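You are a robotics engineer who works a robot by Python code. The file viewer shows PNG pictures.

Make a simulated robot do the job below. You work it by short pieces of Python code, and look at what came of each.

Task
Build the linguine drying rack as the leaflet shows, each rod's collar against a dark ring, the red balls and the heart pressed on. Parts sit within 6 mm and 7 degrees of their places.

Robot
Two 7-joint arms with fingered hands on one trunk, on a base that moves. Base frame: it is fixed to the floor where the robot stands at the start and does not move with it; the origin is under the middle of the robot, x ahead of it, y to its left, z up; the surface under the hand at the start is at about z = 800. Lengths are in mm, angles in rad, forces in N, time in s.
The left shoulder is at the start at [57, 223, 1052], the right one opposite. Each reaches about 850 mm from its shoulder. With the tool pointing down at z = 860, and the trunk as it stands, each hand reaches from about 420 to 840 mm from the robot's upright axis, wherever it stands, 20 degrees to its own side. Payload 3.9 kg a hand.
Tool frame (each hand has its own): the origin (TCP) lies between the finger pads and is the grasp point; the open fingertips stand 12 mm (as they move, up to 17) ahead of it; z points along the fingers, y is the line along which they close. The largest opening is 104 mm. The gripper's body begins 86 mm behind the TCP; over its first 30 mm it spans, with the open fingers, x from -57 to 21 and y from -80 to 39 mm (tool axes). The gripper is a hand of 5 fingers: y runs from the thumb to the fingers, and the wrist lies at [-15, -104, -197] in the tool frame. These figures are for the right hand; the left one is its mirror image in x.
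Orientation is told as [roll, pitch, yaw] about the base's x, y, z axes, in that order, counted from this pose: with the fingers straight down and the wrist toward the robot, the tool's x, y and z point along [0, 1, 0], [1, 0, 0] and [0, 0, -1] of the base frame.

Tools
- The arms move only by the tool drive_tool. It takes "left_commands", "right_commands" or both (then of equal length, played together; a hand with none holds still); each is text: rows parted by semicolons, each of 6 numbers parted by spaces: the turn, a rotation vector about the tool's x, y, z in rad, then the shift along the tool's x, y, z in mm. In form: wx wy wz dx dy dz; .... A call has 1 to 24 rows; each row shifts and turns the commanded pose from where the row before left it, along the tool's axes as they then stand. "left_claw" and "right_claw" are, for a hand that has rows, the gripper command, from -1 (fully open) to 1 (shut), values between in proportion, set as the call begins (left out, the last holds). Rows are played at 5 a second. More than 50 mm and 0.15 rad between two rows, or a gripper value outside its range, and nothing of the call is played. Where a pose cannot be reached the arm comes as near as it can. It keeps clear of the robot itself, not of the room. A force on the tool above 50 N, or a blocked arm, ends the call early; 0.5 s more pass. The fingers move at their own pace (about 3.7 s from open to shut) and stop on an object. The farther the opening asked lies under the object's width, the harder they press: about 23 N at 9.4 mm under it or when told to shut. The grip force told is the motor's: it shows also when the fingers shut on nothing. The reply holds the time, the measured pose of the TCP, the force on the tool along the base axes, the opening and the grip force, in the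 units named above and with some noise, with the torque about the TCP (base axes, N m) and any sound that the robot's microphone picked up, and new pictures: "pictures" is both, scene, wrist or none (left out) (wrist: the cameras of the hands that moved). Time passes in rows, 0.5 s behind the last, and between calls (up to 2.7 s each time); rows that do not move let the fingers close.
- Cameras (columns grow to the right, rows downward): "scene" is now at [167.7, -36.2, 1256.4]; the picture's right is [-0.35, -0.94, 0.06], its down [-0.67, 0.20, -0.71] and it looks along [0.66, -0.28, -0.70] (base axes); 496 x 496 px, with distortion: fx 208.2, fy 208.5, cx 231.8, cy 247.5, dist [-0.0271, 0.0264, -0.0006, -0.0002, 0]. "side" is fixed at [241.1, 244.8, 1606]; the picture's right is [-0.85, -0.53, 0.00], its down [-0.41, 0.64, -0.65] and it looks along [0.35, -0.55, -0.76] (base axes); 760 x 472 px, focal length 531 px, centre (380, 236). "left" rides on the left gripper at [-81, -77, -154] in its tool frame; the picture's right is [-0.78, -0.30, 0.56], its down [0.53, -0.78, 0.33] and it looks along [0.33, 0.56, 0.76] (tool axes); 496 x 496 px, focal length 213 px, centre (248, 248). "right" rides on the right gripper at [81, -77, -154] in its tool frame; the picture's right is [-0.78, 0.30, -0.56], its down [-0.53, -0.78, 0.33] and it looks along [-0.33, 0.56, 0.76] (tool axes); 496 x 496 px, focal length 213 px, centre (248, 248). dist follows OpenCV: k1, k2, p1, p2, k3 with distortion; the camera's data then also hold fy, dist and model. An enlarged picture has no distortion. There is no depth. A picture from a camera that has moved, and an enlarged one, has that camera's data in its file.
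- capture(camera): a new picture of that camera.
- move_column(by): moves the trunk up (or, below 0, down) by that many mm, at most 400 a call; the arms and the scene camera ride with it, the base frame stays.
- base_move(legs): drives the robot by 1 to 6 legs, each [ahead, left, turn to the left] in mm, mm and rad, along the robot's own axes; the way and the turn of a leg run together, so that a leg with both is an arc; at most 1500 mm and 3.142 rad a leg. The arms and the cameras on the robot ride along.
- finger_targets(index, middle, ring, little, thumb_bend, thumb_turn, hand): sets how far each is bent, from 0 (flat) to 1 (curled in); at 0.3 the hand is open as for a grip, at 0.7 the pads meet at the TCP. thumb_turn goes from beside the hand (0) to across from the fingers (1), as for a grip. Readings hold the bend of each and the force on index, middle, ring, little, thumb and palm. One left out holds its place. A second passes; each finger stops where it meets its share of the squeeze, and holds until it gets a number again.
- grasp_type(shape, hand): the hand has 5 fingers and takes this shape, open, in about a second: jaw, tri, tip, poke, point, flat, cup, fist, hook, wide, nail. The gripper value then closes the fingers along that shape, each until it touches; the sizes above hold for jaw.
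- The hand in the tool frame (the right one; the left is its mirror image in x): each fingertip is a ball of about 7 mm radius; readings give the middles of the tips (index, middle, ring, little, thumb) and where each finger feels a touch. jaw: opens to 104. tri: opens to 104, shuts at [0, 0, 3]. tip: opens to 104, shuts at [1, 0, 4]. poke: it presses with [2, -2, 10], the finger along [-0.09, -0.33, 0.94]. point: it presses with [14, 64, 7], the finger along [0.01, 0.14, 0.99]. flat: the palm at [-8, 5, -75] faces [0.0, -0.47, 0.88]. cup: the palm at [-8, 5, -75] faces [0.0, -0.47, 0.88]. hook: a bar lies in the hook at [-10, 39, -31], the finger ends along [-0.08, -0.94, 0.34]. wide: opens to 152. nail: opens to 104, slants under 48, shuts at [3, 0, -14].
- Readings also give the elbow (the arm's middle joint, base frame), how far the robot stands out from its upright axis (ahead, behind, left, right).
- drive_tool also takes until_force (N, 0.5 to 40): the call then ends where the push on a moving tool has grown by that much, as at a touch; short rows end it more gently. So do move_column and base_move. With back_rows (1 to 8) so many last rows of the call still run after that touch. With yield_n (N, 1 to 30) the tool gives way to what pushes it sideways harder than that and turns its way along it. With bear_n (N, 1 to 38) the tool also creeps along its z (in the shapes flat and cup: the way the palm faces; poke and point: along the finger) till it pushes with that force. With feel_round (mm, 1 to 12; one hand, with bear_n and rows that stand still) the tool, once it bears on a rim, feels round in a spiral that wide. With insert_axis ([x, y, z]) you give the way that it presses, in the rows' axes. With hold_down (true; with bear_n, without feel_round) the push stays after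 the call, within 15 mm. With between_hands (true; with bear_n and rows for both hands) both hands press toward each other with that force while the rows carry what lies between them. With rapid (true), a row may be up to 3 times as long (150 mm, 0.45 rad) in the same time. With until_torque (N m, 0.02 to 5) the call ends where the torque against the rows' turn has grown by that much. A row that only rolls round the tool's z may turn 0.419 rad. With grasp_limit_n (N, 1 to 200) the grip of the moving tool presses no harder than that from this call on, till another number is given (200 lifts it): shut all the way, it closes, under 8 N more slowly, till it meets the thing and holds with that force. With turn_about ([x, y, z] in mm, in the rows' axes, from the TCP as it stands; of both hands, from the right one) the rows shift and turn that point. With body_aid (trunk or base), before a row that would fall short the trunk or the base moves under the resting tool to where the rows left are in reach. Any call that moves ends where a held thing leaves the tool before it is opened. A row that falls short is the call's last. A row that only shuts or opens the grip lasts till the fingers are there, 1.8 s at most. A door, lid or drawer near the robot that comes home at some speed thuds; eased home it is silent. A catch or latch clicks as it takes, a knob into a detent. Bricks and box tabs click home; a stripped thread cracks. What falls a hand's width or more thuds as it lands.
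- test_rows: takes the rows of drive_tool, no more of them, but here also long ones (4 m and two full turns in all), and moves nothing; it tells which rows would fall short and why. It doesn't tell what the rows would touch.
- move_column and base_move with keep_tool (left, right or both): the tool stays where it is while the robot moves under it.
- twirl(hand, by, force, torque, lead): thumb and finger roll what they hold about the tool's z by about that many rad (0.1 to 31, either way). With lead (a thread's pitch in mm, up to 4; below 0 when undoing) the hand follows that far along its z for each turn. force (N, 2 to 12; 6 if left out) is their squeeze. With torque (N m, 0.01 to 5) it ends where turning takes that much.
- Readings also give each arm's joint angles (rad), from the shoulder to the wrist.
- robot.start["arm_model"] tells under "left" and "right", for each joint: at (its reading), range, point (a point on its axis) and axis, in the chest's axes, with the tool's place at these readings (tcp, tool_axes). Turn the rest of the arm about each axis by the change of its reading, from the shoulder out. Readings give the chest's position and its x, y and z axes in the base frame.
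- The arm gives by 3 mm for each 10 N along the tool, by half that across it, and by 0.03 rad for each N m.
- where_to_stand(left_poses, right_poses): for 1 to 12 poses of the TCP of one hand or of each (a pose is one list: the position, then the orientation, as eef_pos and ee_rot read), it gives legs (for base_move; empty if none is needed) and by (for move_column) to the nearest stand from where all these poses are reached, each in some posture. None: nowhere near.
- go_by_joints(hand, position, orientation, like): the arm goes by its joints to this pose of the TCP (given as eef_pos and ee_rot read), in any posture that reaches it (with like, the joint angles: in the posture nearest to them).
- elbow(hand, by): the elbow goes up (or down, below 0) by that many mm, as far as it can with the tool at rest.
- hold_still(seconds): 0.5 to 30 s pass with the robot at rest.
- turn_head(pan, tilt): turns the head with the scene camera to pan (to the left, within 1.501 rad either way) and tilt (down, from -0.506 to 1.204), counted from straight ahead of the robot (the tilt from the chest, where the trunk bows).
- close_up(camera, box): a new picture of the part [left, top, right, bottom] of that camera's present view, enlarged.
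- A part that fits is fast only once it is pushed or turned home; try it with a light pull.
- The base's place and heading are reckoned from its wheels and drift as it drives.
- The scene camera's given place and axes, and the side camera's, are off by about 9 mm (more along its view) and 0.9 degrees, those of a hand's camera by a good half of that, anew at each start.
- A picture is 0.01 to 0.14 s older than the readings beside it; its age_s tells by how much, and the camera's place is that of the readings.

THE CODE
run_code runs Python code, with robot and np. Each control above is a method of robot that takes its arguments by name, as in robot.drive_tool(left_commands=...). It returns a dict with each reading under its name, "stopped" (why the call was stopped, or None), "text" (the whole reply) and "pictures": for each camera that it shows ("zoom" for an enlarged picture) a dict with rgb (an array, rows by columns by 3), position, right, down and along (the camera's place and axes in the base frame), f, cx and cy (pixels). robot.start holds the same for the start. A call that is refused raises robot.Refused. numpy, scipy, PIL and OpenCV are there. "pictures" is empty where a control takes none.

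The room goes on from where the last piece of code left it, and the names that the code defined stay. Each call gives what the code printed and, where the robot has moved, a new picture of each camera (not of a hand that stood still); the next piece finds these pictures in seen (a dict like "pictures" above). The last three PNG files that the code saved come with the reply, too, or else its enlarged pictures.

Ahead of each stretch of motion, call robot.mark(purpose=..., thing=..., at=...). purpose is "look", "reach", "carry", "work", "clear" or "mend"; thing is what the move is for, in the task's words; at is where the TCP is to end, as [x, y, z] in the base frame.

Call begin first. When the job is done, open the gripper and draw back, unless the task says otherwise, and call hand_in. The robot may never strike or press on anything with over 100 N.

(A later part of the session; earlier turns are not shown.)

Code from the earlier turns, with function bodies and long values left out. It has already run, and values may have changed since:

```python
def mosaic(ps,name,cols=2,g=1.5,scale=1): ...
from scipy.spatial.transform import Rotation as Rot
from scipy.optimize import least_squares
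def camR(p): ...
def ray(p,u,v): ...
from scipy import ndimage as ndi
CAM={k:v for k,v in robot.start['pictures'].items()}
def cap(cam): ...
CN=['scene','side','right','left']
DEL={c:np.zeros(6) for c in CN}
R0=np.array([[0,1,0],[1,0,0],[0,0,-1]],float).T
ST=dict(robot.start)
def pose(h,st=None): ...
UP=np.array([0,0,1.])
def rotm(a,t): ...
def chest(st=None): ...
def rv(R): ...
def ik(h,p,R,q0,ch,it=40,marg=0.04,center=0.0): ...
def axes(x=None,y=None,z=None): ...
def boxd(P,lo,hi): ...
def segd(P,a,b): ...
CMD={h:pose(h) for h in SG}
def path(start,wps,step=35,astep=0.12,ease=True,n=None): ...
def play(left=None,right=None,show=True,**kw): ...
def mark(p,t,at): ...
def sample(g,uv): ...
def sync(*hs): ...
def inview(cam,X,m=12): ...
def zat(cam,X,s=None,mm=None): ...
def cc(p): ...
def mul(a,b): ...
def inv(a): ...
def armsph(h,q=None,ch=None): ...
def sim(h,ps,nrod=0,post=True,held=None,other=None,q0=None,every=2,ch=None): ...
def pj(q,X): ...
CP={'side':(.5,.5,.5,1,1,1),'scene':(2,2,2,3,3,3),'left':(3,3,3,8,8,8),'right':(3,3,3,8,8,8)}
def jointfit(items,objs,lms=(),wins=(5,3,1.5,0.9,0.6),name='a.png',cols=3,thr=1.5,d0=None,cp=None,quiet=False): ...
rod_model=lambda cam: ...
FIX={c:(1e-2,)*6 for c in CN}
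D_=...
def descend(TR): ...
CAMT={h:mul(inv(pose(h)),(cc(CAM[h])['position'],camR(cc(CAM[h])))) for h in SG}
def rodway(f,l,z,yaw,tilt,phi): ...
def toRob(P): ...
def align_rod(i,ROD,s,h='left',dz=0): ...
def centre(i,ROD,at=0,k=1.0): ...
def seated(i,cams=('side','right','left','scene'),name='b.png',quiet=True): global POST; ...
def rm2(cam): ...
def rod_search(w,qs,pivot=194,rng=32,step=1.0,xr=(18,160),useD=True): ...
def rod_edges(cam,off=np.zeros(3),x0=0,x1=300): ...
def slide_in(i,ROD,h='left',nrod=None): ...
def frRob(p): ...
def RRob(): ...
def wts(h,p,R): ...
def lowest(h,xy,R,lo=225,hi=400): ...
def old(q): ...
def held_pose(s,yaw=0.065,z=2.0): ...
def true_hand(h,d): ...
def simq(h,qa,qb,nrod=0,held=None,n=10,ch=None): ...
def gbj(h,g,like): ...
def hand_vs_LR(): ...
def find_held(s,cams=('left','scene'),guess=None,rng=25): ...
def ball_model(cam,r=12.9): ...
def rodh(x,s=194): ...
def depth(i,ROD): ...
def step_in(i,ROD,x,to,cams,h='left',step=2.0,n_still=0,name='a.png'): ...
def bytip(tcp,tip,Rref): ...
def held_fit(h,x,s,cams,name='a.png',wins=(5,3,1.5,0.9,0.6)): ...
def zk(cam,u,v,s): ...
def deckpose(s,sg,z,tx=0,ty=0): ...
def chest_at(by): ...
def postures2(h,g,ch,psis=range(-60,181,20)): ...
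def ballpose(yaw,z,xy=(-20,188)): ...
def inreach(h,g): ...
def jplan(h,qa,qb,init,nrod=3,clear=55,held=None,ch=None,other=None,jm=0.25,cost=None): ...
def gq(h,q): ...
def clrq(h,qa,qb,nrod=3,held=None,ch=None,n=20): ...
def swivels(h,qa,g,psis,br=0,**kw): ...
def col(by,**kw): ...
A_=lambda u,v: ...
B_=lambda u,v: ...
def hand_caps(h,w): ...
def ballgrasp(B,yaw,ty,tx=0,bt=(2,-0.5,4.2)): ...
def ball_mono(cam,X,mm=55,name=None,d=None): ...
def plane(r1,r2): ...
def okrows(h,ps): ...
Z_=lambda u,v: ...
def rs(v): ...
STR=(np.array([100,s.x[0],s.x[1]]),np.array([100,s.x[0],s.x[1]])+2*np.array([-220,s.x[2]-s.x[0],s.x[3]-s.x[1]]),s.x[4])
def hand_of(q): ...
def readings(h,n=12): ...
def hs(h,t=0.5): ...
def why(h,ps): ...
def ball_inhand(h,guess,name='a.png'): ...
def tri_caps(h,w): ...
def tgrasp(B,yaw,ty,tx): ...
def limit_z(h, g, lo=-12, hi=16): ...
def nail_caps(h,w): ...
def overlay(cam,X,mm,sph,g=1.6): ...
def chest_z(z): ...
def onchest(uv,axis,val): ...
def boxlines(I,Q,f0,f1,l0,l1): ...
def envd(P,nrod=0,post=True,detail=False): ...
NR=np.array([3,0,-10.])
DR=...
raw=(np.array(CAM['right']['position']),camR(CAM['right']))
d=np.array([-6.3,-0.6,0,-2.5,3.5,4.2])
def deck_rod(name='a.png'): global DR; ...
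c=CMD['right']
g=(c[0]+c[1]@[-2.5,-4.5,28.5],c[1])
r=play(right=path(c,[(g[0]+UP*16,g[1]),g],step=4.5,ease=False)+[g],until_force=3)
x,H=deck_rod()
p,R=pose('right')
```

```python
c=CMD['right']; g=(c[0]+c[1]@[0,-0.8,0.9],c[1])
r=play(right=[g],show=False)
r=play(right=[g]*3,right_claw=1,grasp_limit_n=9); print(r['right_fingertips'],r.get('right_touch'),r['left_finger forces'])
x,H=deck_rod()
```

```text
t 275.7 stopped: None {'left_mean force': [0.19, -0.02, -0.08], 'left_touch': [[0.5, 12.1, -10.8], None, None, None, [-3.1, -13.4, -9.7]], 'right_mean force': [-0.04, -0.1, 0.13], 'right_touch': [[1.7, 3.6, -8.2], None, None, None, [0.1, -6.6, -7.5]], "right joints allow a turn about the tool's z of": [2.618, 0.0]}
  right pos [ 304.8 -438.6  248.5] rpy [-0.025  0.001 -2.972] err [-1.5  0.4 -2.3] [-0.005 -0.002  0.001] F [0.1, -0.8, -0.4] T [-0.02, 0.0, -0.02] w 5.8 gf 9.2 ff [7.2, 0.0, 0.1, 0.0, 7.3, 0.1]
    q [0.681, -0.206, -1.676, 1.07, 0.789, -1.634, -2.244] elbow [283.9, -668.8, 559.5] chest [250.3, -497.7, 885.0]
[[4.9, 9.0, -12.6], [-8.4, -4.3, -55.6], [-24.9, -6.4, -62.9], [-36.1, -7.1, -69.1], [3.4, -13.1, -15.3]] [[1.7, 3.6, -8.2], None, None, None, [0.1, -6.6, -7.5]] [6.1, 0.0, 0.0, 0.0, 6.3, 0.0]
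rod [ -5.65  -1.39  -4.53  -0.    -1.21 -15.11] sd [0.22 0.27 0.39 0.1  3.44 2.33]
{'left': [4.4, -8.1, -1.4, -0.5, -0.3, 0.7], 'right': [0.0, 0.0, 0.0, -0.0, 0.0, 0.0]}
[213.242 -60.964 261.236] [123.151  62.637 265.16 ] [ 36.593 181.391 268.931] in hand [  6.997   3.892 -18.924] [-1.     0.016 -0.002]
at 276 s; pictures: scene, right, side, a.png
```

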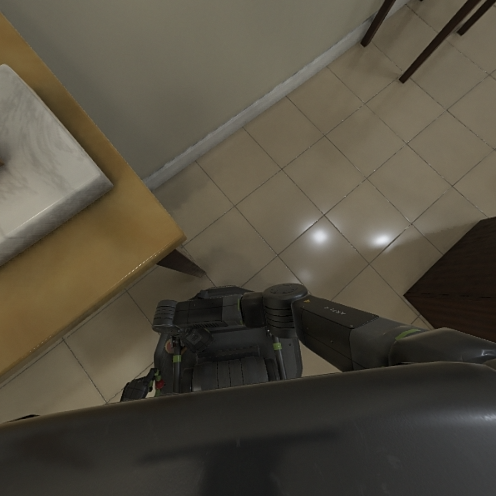

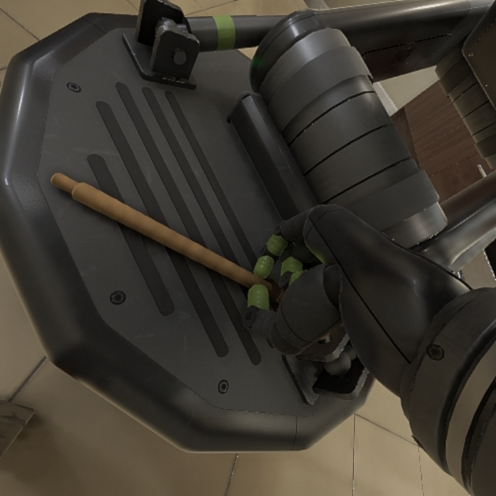

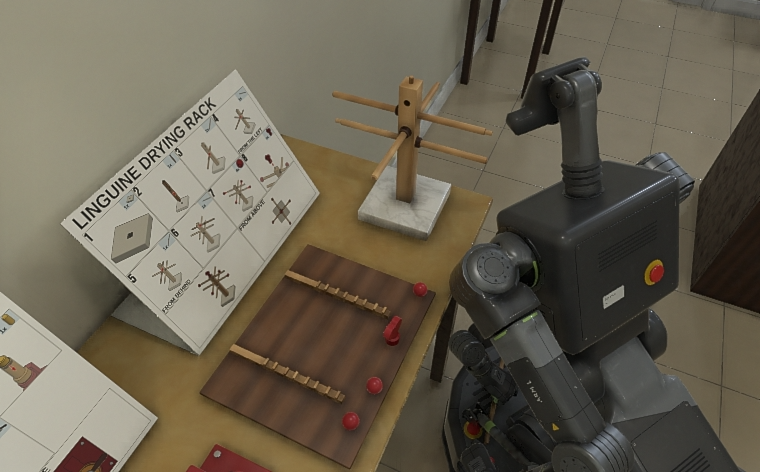

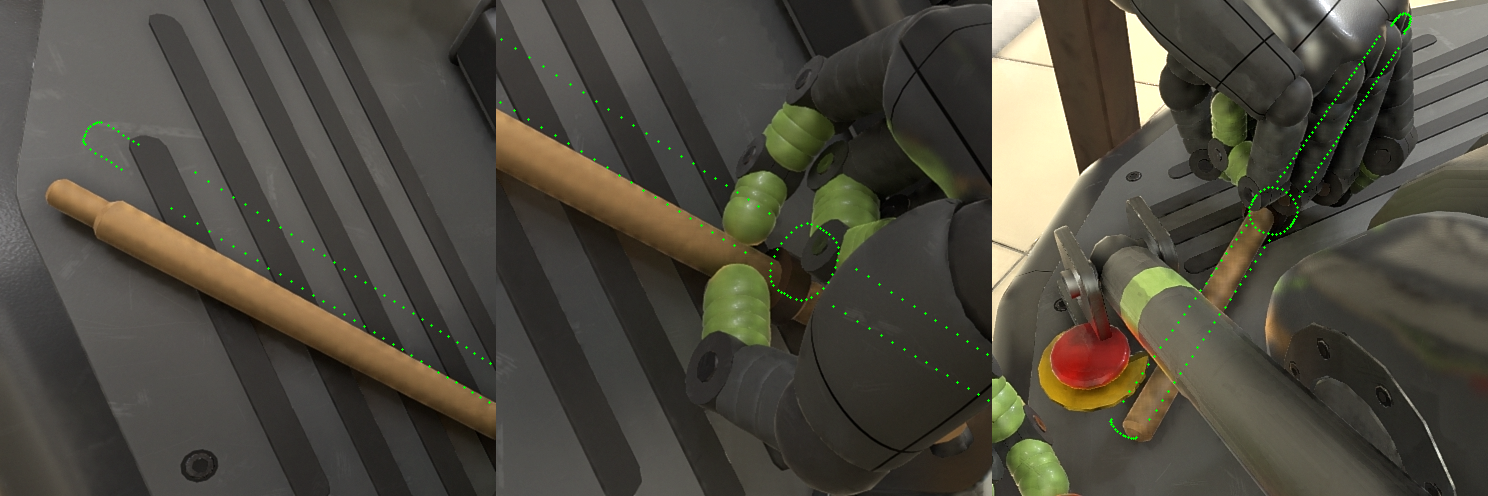

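```python
c=CMD['right']
r=play(right=[(c[0]+UP*k,c[1]) for k in (0.8,2,3.5,5,5)]); print(r['right_fingertips'],r.get('right_touch'))
def find_rod(h,x,s,cams,name='a.png',rng=25,search=True,spans=((75,200),(230,190))):
    for c_ in CN: cap(c_)
    H=hand_of(CAM[h]); w=mul(H,x)
    if search:
        qs=[zat(c_,w[0]+w[1][:,0]*(s/2),mm=s+70) for c_ in cams if inview(c_,w[0]+w[1][:,0]*(s/2))]; w=rod_search(w,qs,pivot=s,xr=(18,s-25),rng=rng,useD=False)
    its=[(zat(c_,w[0]+w[1][:,0]*a,mm=mm),{'rod':rod_model}) for c_ in cams for a,mm in spans if inview(c_,w[0]+w[1][:,0]*a)]
    T,D=jointfit(its,{'rod':w+((6,3,3,.1,60,60),)},d0={'side':D_['side']},cp={**{k:(4,4,4,5,5,5) for k in CN},h:FIX[h]},wins=(6,4,3,1.5,.9,.6),name=name,cols=4 if len(its)!=6 else 3,quiet=True)
    x=mul(inv(H),T['rod']); print('in hand',x[0]+x[1][:,0]*s,x[1][:,0]); return x
Rx=axes(x=np.array([-1,0.1,0.])/1.005,z=UP); xr=(np.array([3.5,-1.5,-10.5])-Rx[:,0]*153,Rx)
xr=find_rod('right',xr,153,('right','left'),search=False)
```

```text
t 276.9 stopped: None {'left_touch': [[0.5, 12.1, -9.7], None, None, None, [-2.8, -13.8, -10.6]], 'right_touch': [[-1.3, 4.5, -7.8], None, None, None, [-1.2, -8.0, -8.2]], "right joints allow a turn about the tool's z of": [2.618, -0.175]}
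  right pos [ 303.7 -438.4  255.1] rpy [-0.025  0.001 -2.974] err [-2.6  0.6 -0.7] [-0.005 -0.002 -0.001] F [-0.2, -0.4, -0.2] T [-0.02, 0.0, -0.01] w 5.5 gf 9.3 ff [8.6, 0.1, 0.0, 0.0, 8.5, 0.1]
    q [0.684, -0.199, -1.672, 1.096, 0.791, -1.648, -2.232] elbow [284.2, -668.7, 556.7] chest [250.3, -497.7, 885.0]
[[3.0, 8.4, -13.5], [-9.6, -3.3, -58.4], [-24.9, -3.9, -66.0], [-37.2, -6.2, -69.9], [3.4, -13.1, -15.3]] [[-1.3, 4.5, -7.8], None, None, None, [-1.2, -8.0, -8.2]]
in hand [ 3.923 -0.66  -7.111] [-0.999  0.034  0.032]
at 277 s; pictures: scene, right, side, a.png
```

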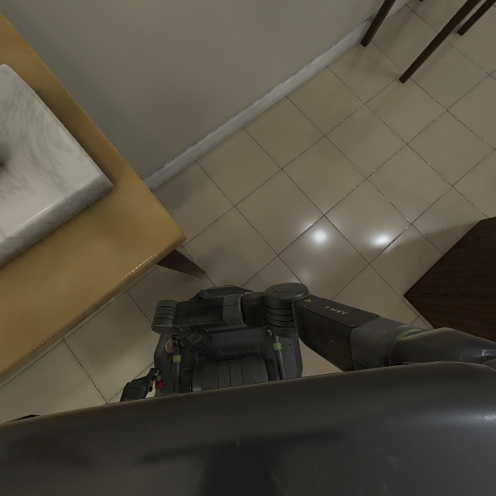

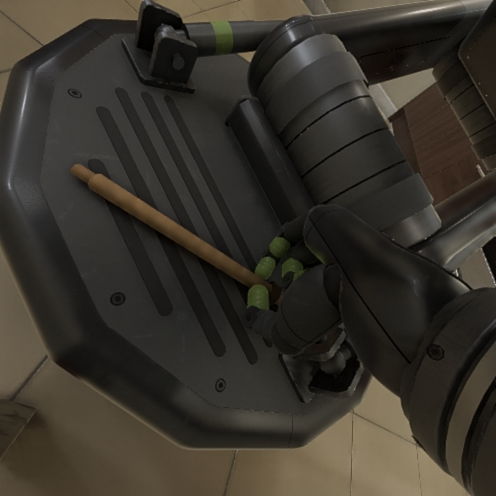

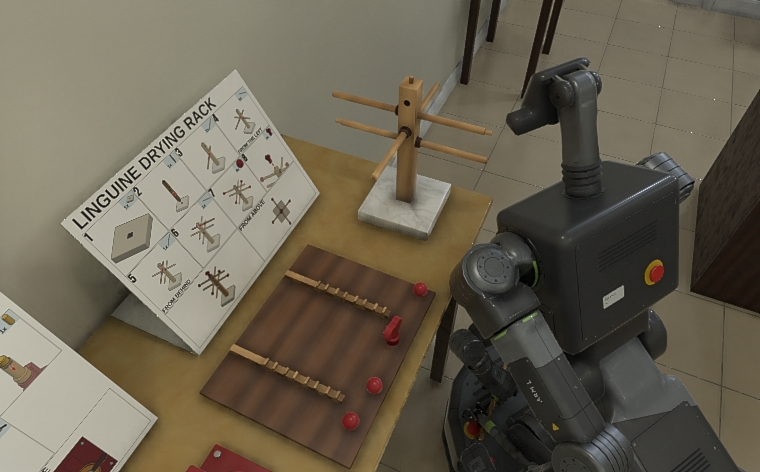

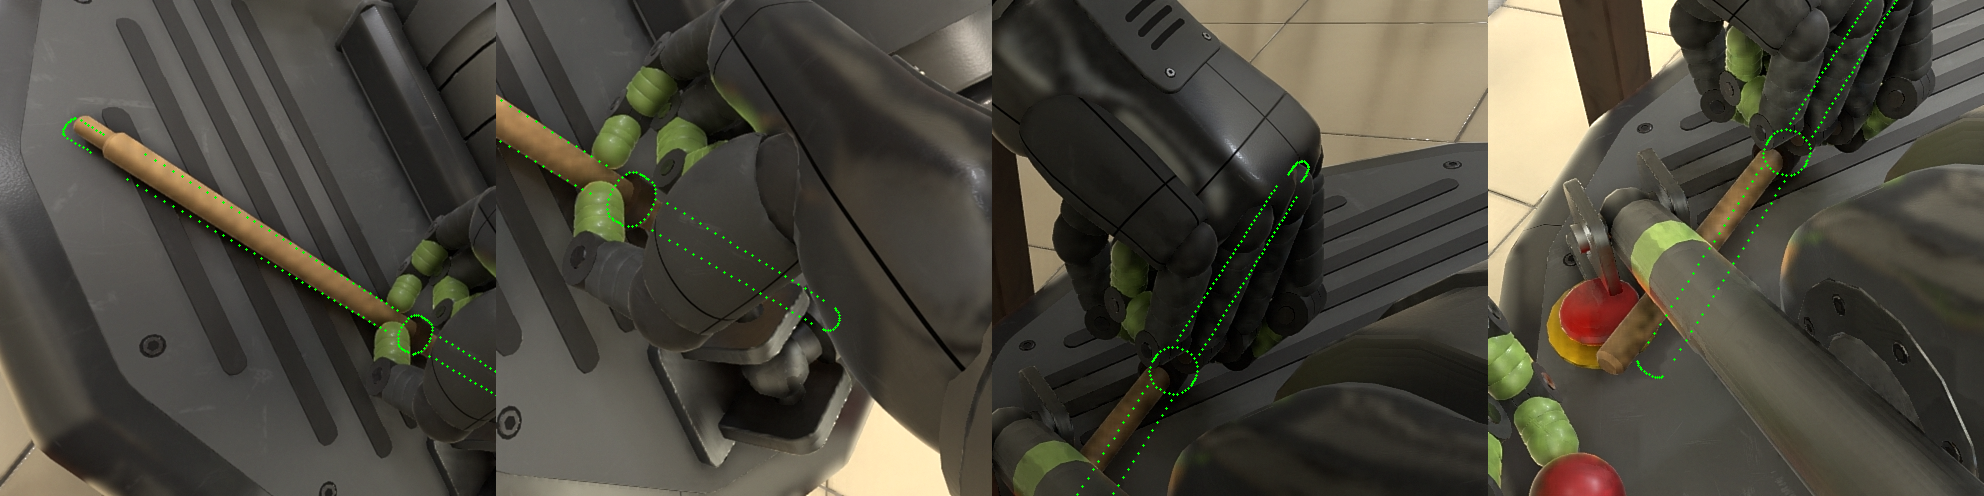

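```python
for c_ in CN: cap(c_)
H=hand_of(CAM['right']); w=mul(H,xr); qt=zat('left',w[0]+w[1][:,0]*230,mm=190); qp=zat('right',w[0]+w[1][:,0]*75,mm=200)
r1=ray(cc(qp),78,122); r2=ray(cc(qt),1611-1488,362); piv=H[0]+H[1]@[-1.2,-1.7,-8]
def rs(v):
    d=H[1]@np.array([-1,v[0],v[1]]); d/=np.linalg.norm(d); return np.r_[np.cross(piv-d*v[2]-r1[0],r1[1]),np.cross(piv+d*(300-v[2])-r2[0],r2[1])/2]
s=least_squares(rs,[0,0,158.]); print(s.x,s.fun)
d=np.array([-1,s.x[0],s.x[1]]); d/=np.linalg.norm(d); Rx=axes(x=d,y=np.cross(UP,d)); xr=(np.array([-1.2,-1.7,-8])-d*s.x[2],Rx)
xr=find_rod('right',xr,157,('right','left'),search=False)
```

```text
[ -0.047  -0.008 158.64 ] [-0.308 -0.317  0.324  0.742 -0.578  0.663]
in hand [  2.835  -2.995 -10.396] [-0.999 -0.034 -0.043]
at 277 s; pictures: a.png
```

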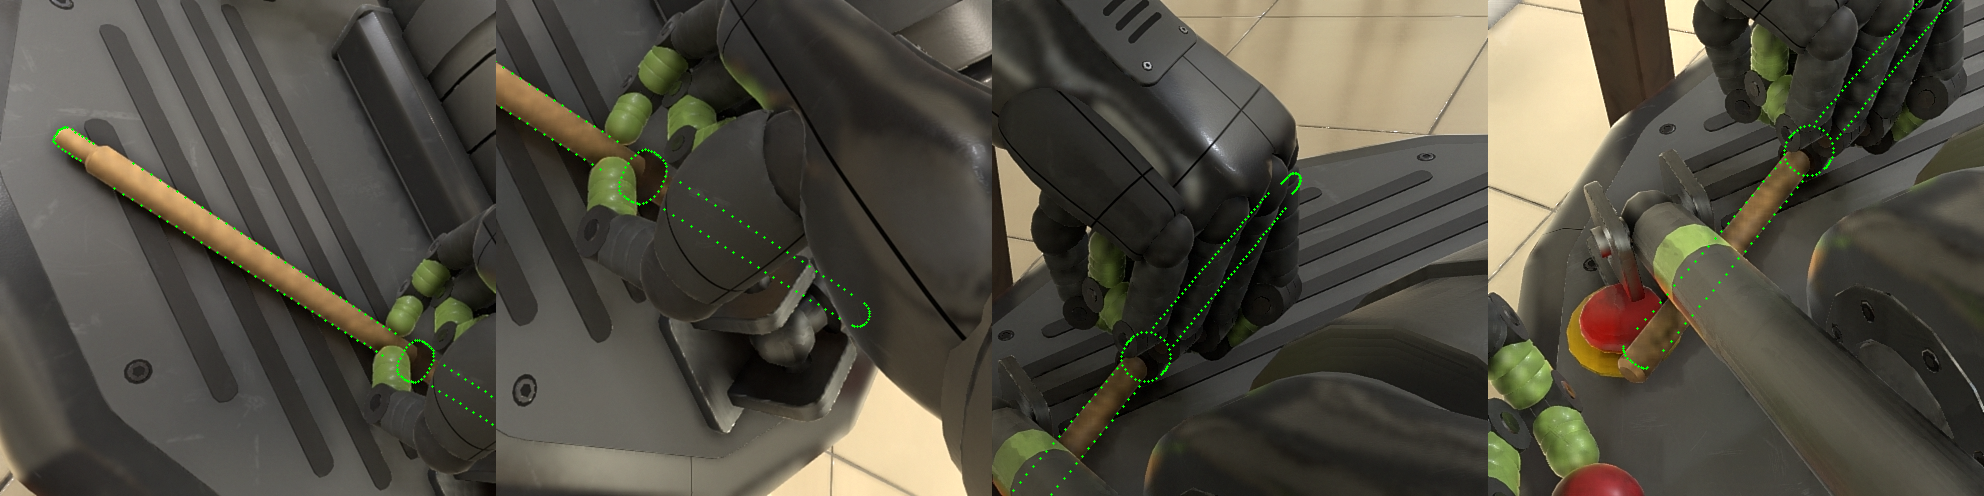

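```python
PV=np.array([-1.2,-1.7,-8]); c=CMD['right']; pv0=c[0]+c[1]@PV; d0=RRob().T@c[1]@np.array([-1,-0.04,0]); a0=np.arctan2(-d0[0],d0[1]); print(np.degrees(a0),toRob(pv0),toRob(pv0)+d0*141)
def tailway(x_,y_,a,dz=0):
    a=np.radians(a); R_=rotm([0,0,1],a-a0)@c[1]; pv=frRob([x_+141*np.sin(a),y_-141*np.cos(a),pv0[2]+dz]); return pv-R_@PV,R_
Wd=[tailway(54,152,31),tailway(66,116,24),tailway(117,82,15)]
pr=path(c,Wd,step=9,astep=0.025); print(len(pr)); sim('right',pr,nrod=3,every=4)
mark('mend','fourth rod',Wd[-1][0])
if okrows('right',pr):
    r=play(right=pr); print(r['right_fingertips'],r.get('right_touch'))
    xr=find_rod('right',xr,157,('right','left','scene'),search=False)
```

```text
33.11957483163106 [123.255  77.224 263.815] [ 46.187 195.357 268.043]
19
0 [-304.   51.  256.] [ 0.7  -0.18 -1.67  1.11  0.81 -1.64 -2.24] m0.22  [(27, 'self', 1), (51, 'leg', 22), (114, 'other', 17)]
4 [-322.   21.  256.] [ 0.73 -0.07 -1.7   1.25  0.84 -1.63 -2.19] m0.33  [(44, 'leg', 21), (48, 'self', 1), (145, 'other', 17)]
8 [-345.   -4.  256.] [ 0.74  0.06 -1.71  1.39  0.87 -1.59 -2.11] m0.42  [(48, 'leg', 21), (70, 'self', 1), (173, 'other', 17)]
12 [-355.  -30.  256.] [ 0.76  0.16 -1.7   1.48  0.9  -1.54 -2.06] m0.47  [(55, 'leg', 21), (90, 'self', 1), (196, 'table', 21)]
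16 [-355.  -62.  256.] [ 0.79  0.26 -1.67  1.54  0.94 -1.49 -2.04] m0.52  [(56, 'leg', 21), (99, 'self', 0), (196, 'table', 21)]
18 [-353.  -70.  256.] [ 0.8   0.28 -1.67  1.54  0.96 -1.47 -2.04] m0.53  [(55, 'leg', 21), (99, 'self', 0), (196, 'table', 21)]
t 281.2 stopped: None {'left_touch': [[-0.7, 11.9, -10.6], None, None, None, [-3.5, -13.8, -9.9]], 'right_touch': [[0.4, 5.0, -7.7], None, None, None, [-0.1, -7.9, -7.5]], "right joints allow a turn about the tool's z of": [2.793, -1.92]}
  right pos [ 273.7 -570.4  254.3] rpy [-0.022  0.002  3.   ] err [-2.5 -0.5 -1.5] [-0.008 -0.001  0.006] F [-0.4, 1.0, -0.5] T [0.0, -0.02, 0.02] w 5.5 gf 8.6 ff [7.3, 0.1, 0.0, 0.1, 7.4, 0.1]
    q [0.691, 0.281, -1.527, 1.546, 0.841, -1.569, -2.094] elbow [221.3, -811.7, 557.1] chest [251.4, -497.9, 885.2]
[[4.5, 8.6, -13.2], [-9.6, -3.3, -58.4], [-24.9, -3.9, -66.0], [-37.2, -6.2, -69.9], [2.5, -12.0, -15.5]] [[0.4, 5.0, -7.7], None, None, None, [-0.1, -7.9, -7.5]]
in hand [  5.454  -4.368 -13.356] [-0.997 -0.024 -0.067]
at 281 s; pictures: scene, right, side, a.png
```

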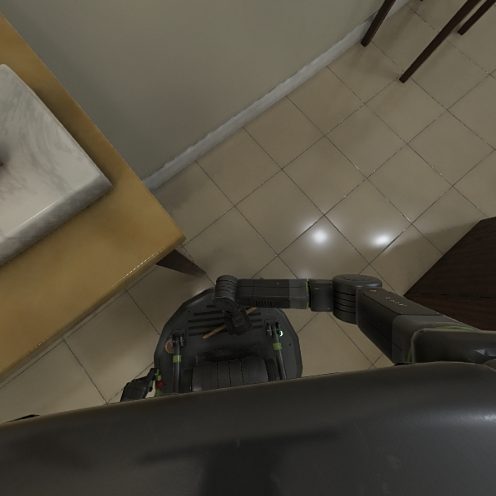

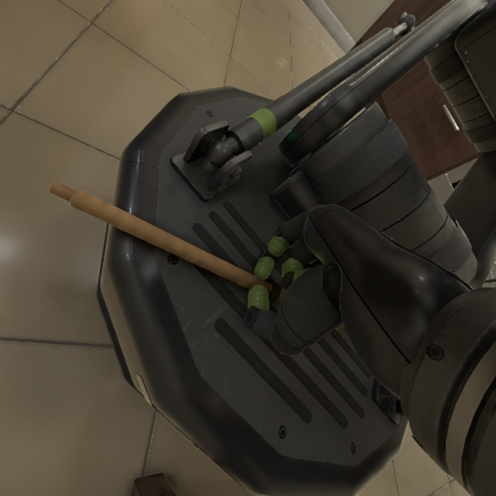

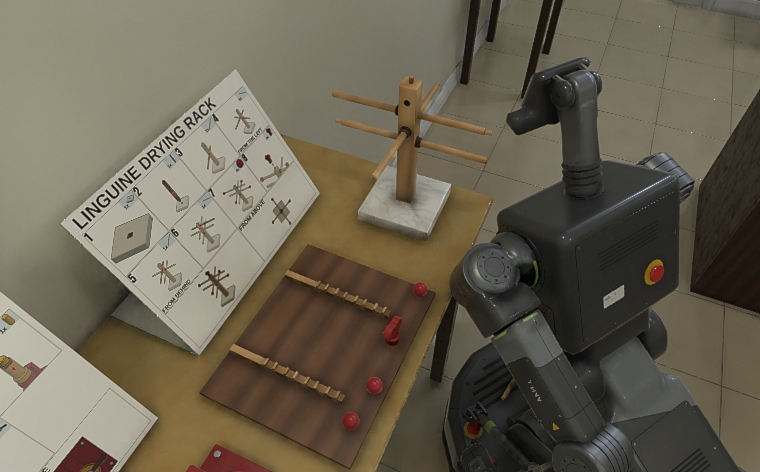

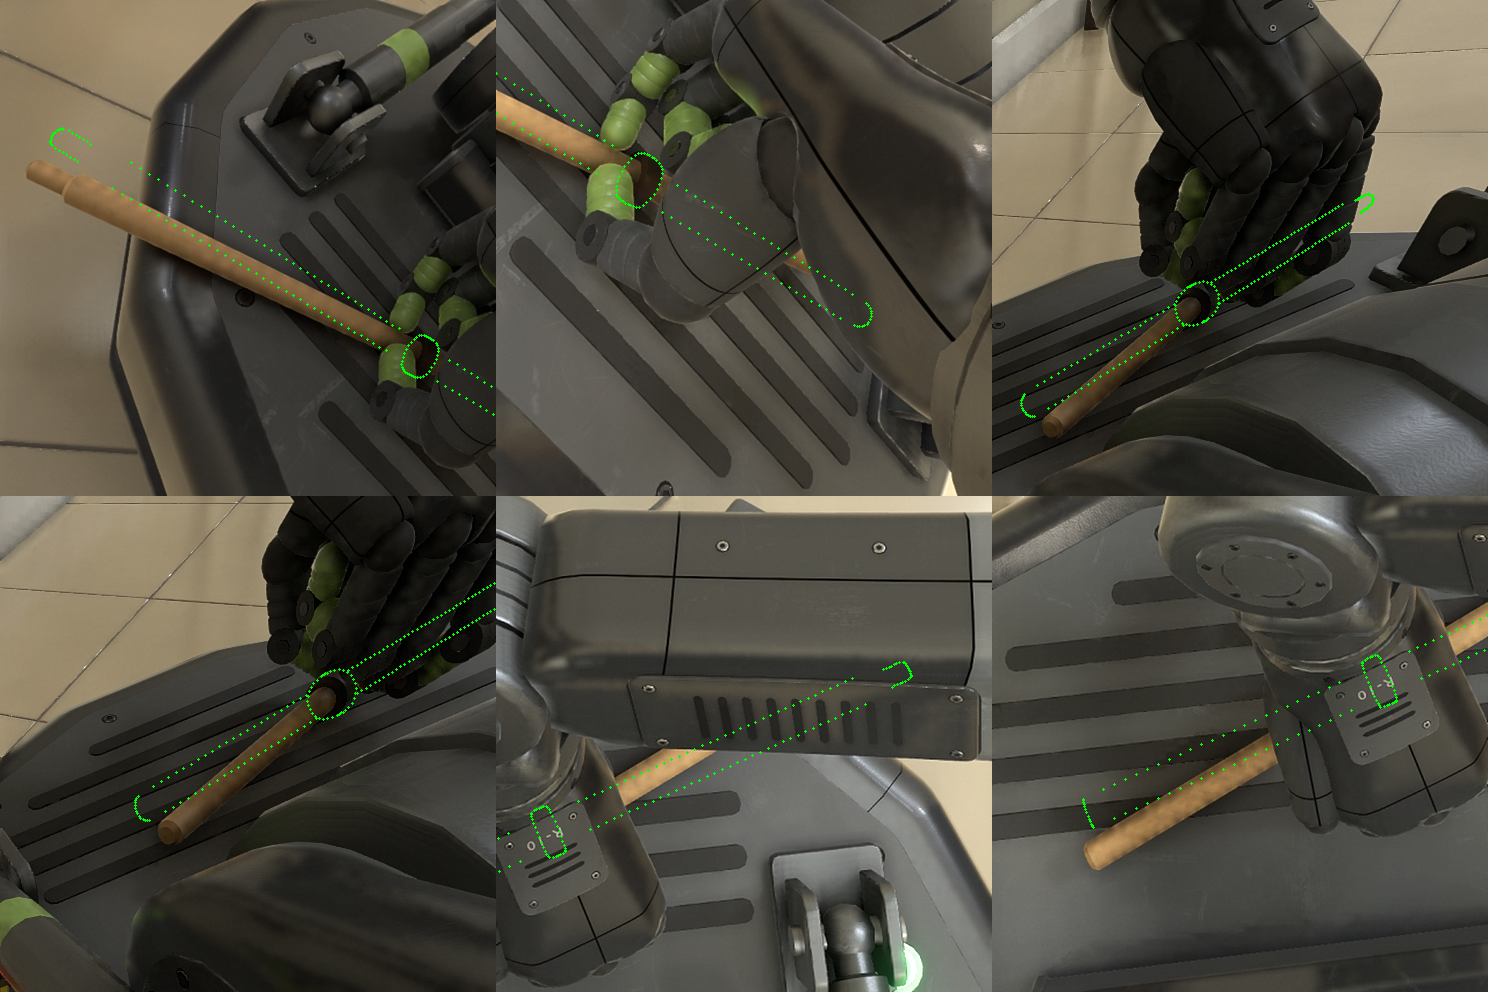

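```python
def search2(h,piv,s,cams,d0,rng=0.25,step=0.006):
    # direction of a rod through a known point, from its outline in several cameras
    H=hand_of(CAM[h]); g0=H[0]+H[1]@piv; a=np.arange(-rng,rng,step); A,B=np.meshgrid(a,a,indexing='ij'); Dd=np.stack([np.full_like(A,d0[0]),d0[1]+A,d0[2]+B],-1)@H[1].T; Dd/=np.linalg.norm(Dd,axis=-1,keepdims=True); S=0
    for c_ in cams:
        for x0_,x1_ in ((18,s-30),(s+35,296)):
            X=g0+H[1]@d0*((x0_+x1_)/2-s)
            if not inview(c_,X): continue
            q0=zat(c_,X,mm=x1_-x0_+70); q=cc(q0); ppm=q['f']/((X-q['position'])@q['along']); g=np.log(ndi.gaussian_filter(np.asarray(q0['rgb']).astype(float),(max(1,ppm*0.6),)*2+(0,))+10)
            P=g0+Dd[:,:,None]*(np.linspace(x0_,x1_,16)-s)[:,None]; n=np.cross(P-q['position'],Dd[:,:,None]); n/=np.linalg.norm(n,axis=-1,keepdims=True)
            e=[np.sqrt(sum((sample(g[...,k],pj(q,P+sg*n*9))-sample(g[...,k],pj(q,P+sg*n*3)))**2 for k in range(3))) for sg in (1,-1)]
            S=S+np.sqrt(np.minimum(e[0],0.6)*np.minimum(e[1],0.6)).mean(-1)
    i,j=np.unravel_index(S.argmax(),S.shape); d=Dd[i,j]@H[1]; print('search',d.round(3),S.max().round(2)); return np.array(piv)-d*s,axes(x=d,y=np.cross(UP,d))
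xr=search2('right',np.array([0,-1.5,-8]),157,('right','left','scene'),np.array([-1,0.05,-0.04]))
xr=find_rod('right',xr,157,('right','left','scene'),search=False); DR=mul(hand_of(CAM['right']),xr); print([toRob(DR[0]+DR[1][:,0]*s).round(1) for s in (0,90,154,198,288,300)])
```

```text
search [-0.995  0.07  -0.068] 2.53
in hand [ 1.256 -2.025 -7.847] [-0.995  0.078 -0.059]
[array([ 210.3, -204.4,  245.6]), array([ 176.8, -121.2,  253. ]), array([152.9, -62. , 258.3]), array([136.5, -21.4, 261.9]), array([103. ,  61.8, 269.3]), array([ 98.6,  72.9, 270.3])]
at 281 s; pictures: a.png
```

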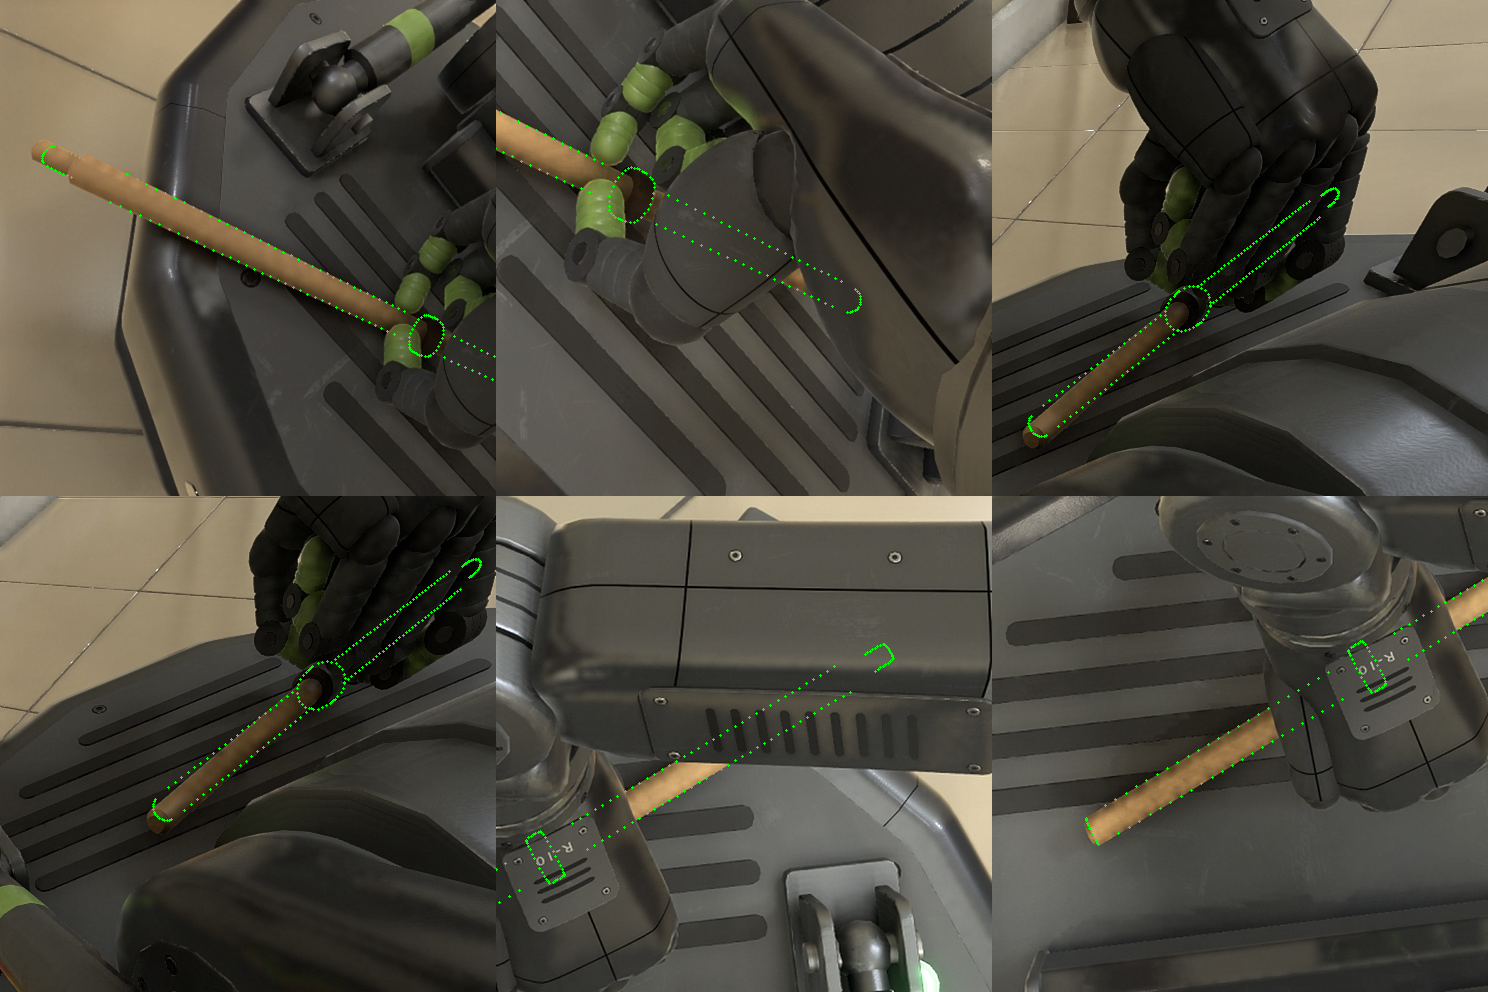

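```python
c=CMD['right']; PV=np.array([0,-1.5,-8]); pv0=c[0]+c[1]@PV; R_=rotm([0,0,1],np.radians(-17))@c[1]; g=(pv0+UP*6.5-RRob()[:,1]*4-R_@PV,R_)
pr=path(c,[g],step=5,astep=0.025)
VV=np.array([-2.8,-11.5,-26.2])
def loop_at(p,yaw=-12,ty=-0.22): R=RRob()@rotm([0,0,1],np.radians(yaw))@R0@rotm([0,1,0],ty); return frRob(p)-R@VV,R
sync('left'); L0=loop_at([140,118,322]); pl=path(CMD['left'],[loop_at([50,205,352],-6,-0.4),loop_at([125,160,345],-10,-0.3),L0],step=18,astep=.05)
def deckclr(h,ps,C):
    o=[]
    for g in ps:
        P=toRob(g[0]+C[:,:3]@g[1].T)
        o.append([(segd(P,*STR[:2])-STR[2]-C[:,3]).min(),(segd(P,np.array([-25,-80,315.]),np.array([-25,80,315.]))-65-C[:,3]).min(),(segd(P,np.array([-25,120,365.]),np.array([-200,120,450.]))-15-C[:,3]).min(),(boxd(P,(78,136,240),(128,184,298))-C[:,3]).min(),(P[:,2]-C[:,3]).min()-248])
    print('strut, ankle, shank, bracket, deck',np.min(o,0).round(),np.argmin(o,0))
NC=nail_caps('left',20); deckclr('left',pl,NC); sim('left',pl,nrod=3,every=4,other=armsph('right',ik('right',*g,ST['right_joint angles'],chest())[0])); print(why('left',pl))
L1=loop_at([140,95,277]); L2=loop_at([142,68,277]); deckclr('left',[L1,L2],NC); print(why('left',pl+[L1,L2]))
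if okrows('left',pl) and okrows('right',pr):
    r=play(right=pr); print(r.get('right_touch'))
    xr=search2('right',PV,157,('right','left','scene'),np.array([-1,0.07,-0.07]))
    xr=find_rod('right',xr,157,('right','left','scene'),search=False); DR=mul(hand_of(CAM['right']),xr); print([toRob(DR[0]+DR[1][:,0]*s).round(1) for s in (0,55,154,198,288,300)])
```

```text
strut, ankle, shank, bracket, deck [33. 66. 72. 14. 45.] [ 5  2  0 13  0]
0 [-329.  244.  293.] [-0.8  -0.01  0.31  1.57  2.05 -0.77 -1.88] m0.35  [(34, 'self', 1), (75, 'table', 0), (116, 'tray', 0)]
4 [-291.  200.  325.] [-0.86  0.03  0.23  1.83  1.88 -0.6  -1.62] m0.30  [(25, 'self', 22), (76, 'table', 0), (115, 'tray', 0)]
8 [-255.  143.  324.] [-0.78  0.14  0.05  1.96  1.5  -0.37 -1.24] m0.37  [(-2, 'self', 22), (64, 'table', 0), (105, 'tray', 0)]
12 [-253.   82.  305.] [-0.67 -0.04 -0.02  1.96  0.94 -0.38 -0.96] m0.36  [(0, 'self', 22), (71, 'table', 0), (112, 'other', 11)]
14 [-258.   69.  296.] [-0.65 -0.08 -0.04  1.93  0.86 -0.35 -0.95] m0.32  [(5, 'self', 22), (72, 'table', 0), (101, 'other', 11)]
every row is in reach
left fingertips at the last pose, as now bent (base frame): [[362.0, -427.0, 311.0], [359.0, -397.0, 352.0],
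strut, ankle, shank, bracket, deck [34. 45. 48. 15. 10.] [0 1 1 0 0]
every row is in reach
left fingertips at the last pose, as now bent (base frame): [[342.0, -473.0, 266.0], [339.0, -443.0, 307.0],
t 284.4 stopped: None {'left_touch': [[0.4, 12.2, -11.1], None, None, None, [-3.5, -13.5, -9.7]], 'right_touch': [[0.1, 4.1, -8.0], None, None, None, [0.1, -7.6, -8.1]], "right joints allow a turn about the tool's z of": [2.618, -2.269]}
  right pos [ 272.9 -573.7  259.6] rpy [-0.026  0.004  2.701] err [-1.8 -0.6 -2.7] [-0.005 -0.002  0.003] F [0.4, -0.4, -0.5] T [0.0, 0.0, 0.01] w 5.3 gf 8.6 ff [7.6, 0.1, 0.0, 0.1, 7.8, 0.1]
    q [0.627, 0.375, -1.412, 1.632, 0.866, -1.461, -1.934] elbow [189.0, -829.9, 561.4] chest [251.3, -498.0, 885.2]
[[0.1, 4.1, -8.0], None, None, None, [0.1, -7.6, -8.1]]
search [-0.981 -0.171 -0.09 ] 2.06
in hand [ 0.117  0.148 -5.738] [-0.985 -0.147 -0.093]
[array([ 127.1, -215.8,  244.4]), array([ 134.9, -161.8,  251.1]), array([149. , -64.5, 263. ]), array([155.3, -21.3, 268.3]), array([168. ,  67.2, 279.2]), array([169.7,  79. , 280.6])]
at 284 s; pictures: scene, right, side, a.png
```

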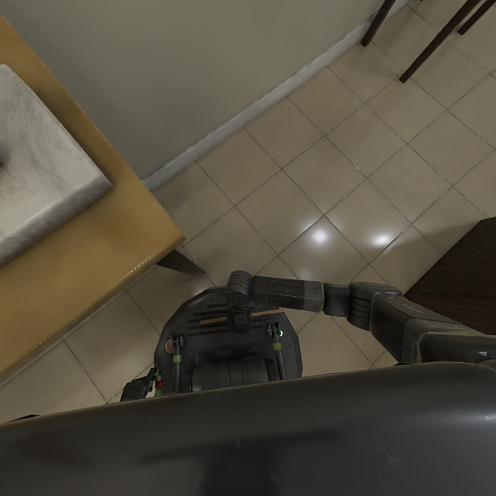

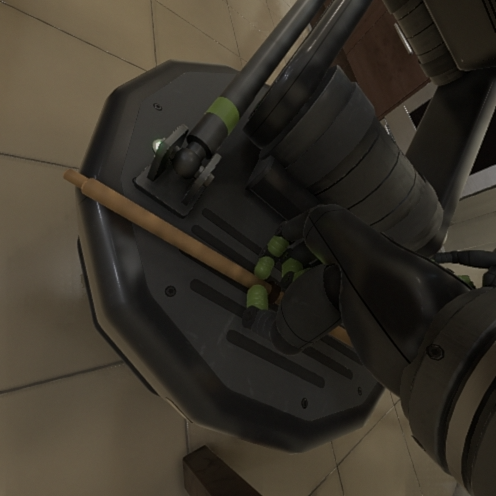

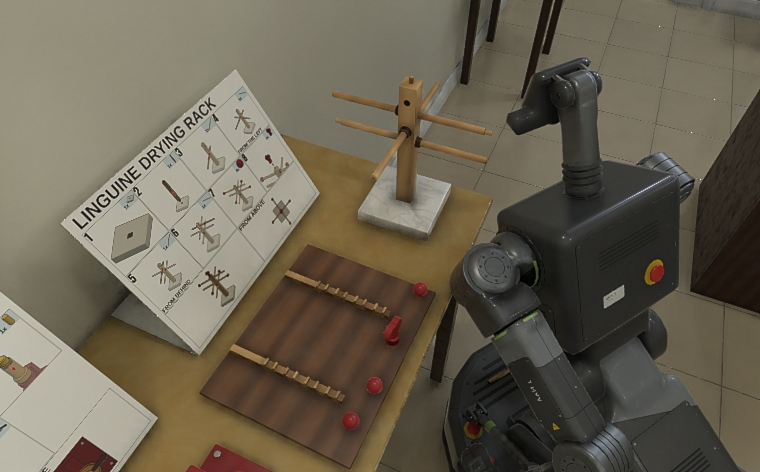

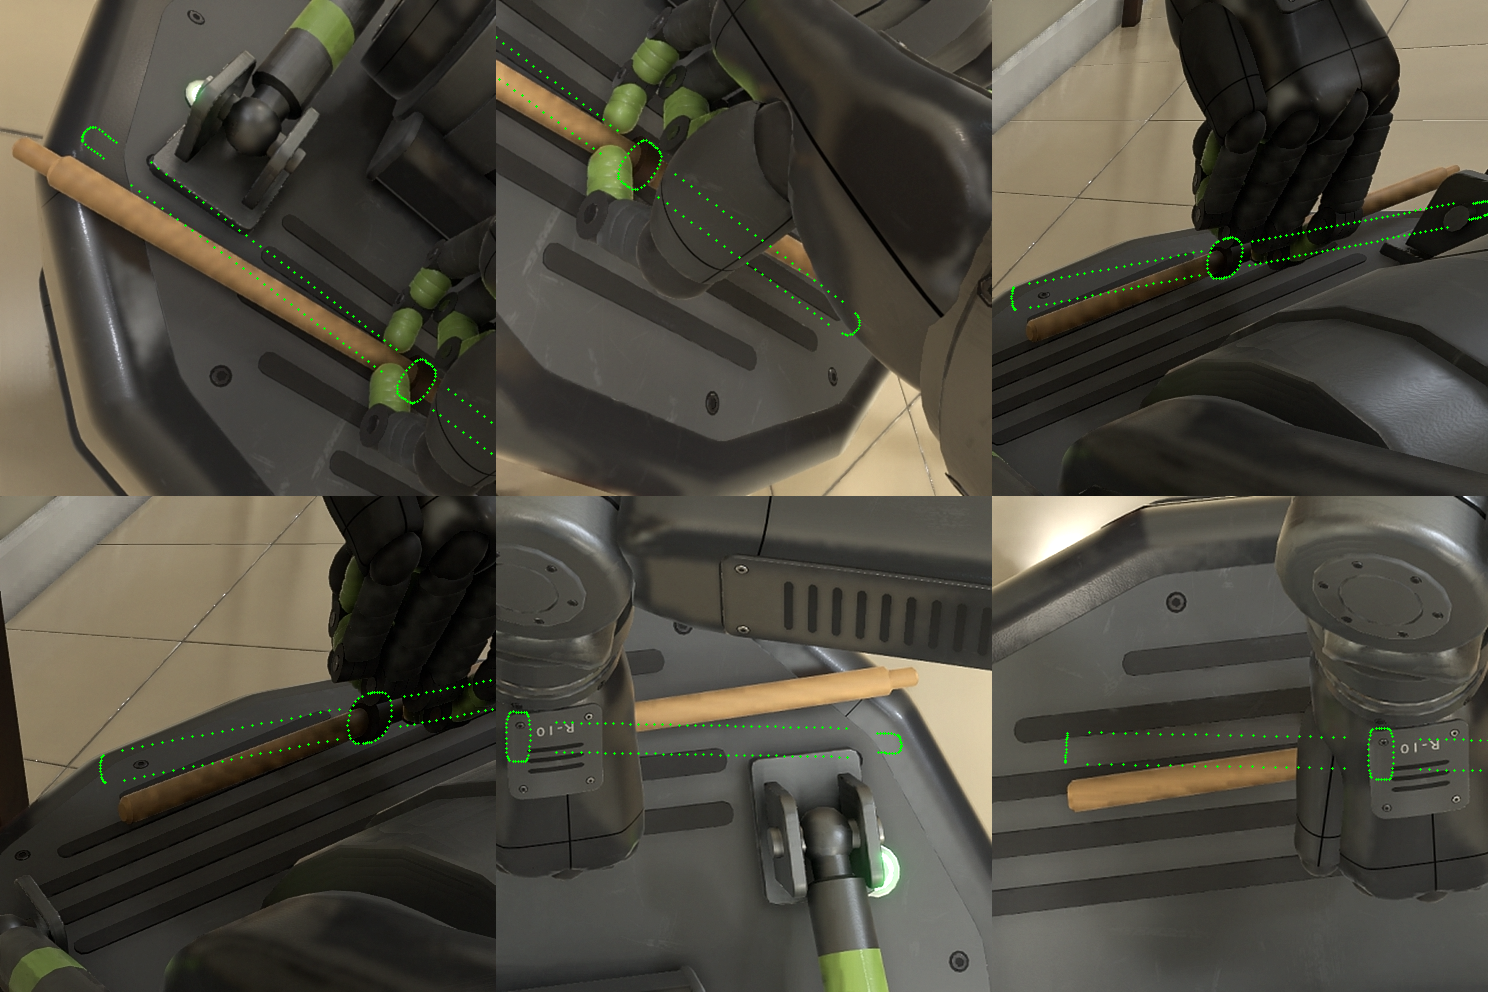

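```python
def search3(h,piv,s,cams,d0,rng=0.3,step=0.008):
    H=hand_of(CAM[h]); g0=H[0]+H[1]@piv; a=np.arange(-rng,rng,step); A,B=np.meshgrid(a,a,indexing='ij'); Dd=np.stack([np.full_like(A,d0[0]),d0[1]+A,d0[2]+B],-1)@H[1].T; Dd/=np.linalg.norm(Dd,axis=-1,keepdims=True); S=0
    for c_ in cams:
        for x0_,x1_ in ((18,s-30),(s+35,296)):
            X=g0+H[1]@d0*((x0_+x1_)/2-s)
            if not inview(c_,X): continue
            q0=zat(c_,X,mm=x1_-x0_+90); q=cc(q0); g=ndi.gaussian_filter(np.asarray(q0['rgb']).astype(float),(3,3,0)); w_=np.clip((g[...,0]-g[...,2])/(g[...,0]+g[...,2]+8),0.1,0.36)
            P=g0+Dd[:,:,None]*(np.linspace(x0_,x1_,16)-s)[:,None]; n=np.cross(P-q['position'],Dd[:,:,None]); n/=np.linalg.norm(n,axis=-1,keepdims=True)
            S=S+sum(sample(w_,pj(q,P+k*n)).mean(-1) for k in (-4.5,0,4.5))
    i,j=np.unravel_index(S.argmax(),S.shape); d=Dd[i,j]@H[1]; print('search',d.round(3),S.max().round(2)); return np.array(piv)-d*s,axes(x=d,y=np.cross(UP,d))
def show_DR(): print([toRob(DR[0]+DR[1][:,0]*s).round(1).tolist() for s in (0,55,154,198,288,300)])
xr=search3('right',PV,157,('right','left','scene'),np.array([-1,0.0,0.0]))
xr=find_rod('right',xr,157,('right','left','scene'),search=False); DR=mul(hand_of(CAM['right']),xr); show_DR()
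```

```text
search [-0.999  0.004 -0.052] 4.4
in hand [ 2.515 -2.753 -9.006] [-1.     0.012 -0.026]
[[154.9, -220.8, 258.2], [154.0, -165.9, 261.1], [152.4, -67.0, 266.4], [151.7, -23.1, 268.8], [150.2, 66.8, 273.6], [150.0, 78.8, 274.2]]
at 284 s; pictures: a.png
```

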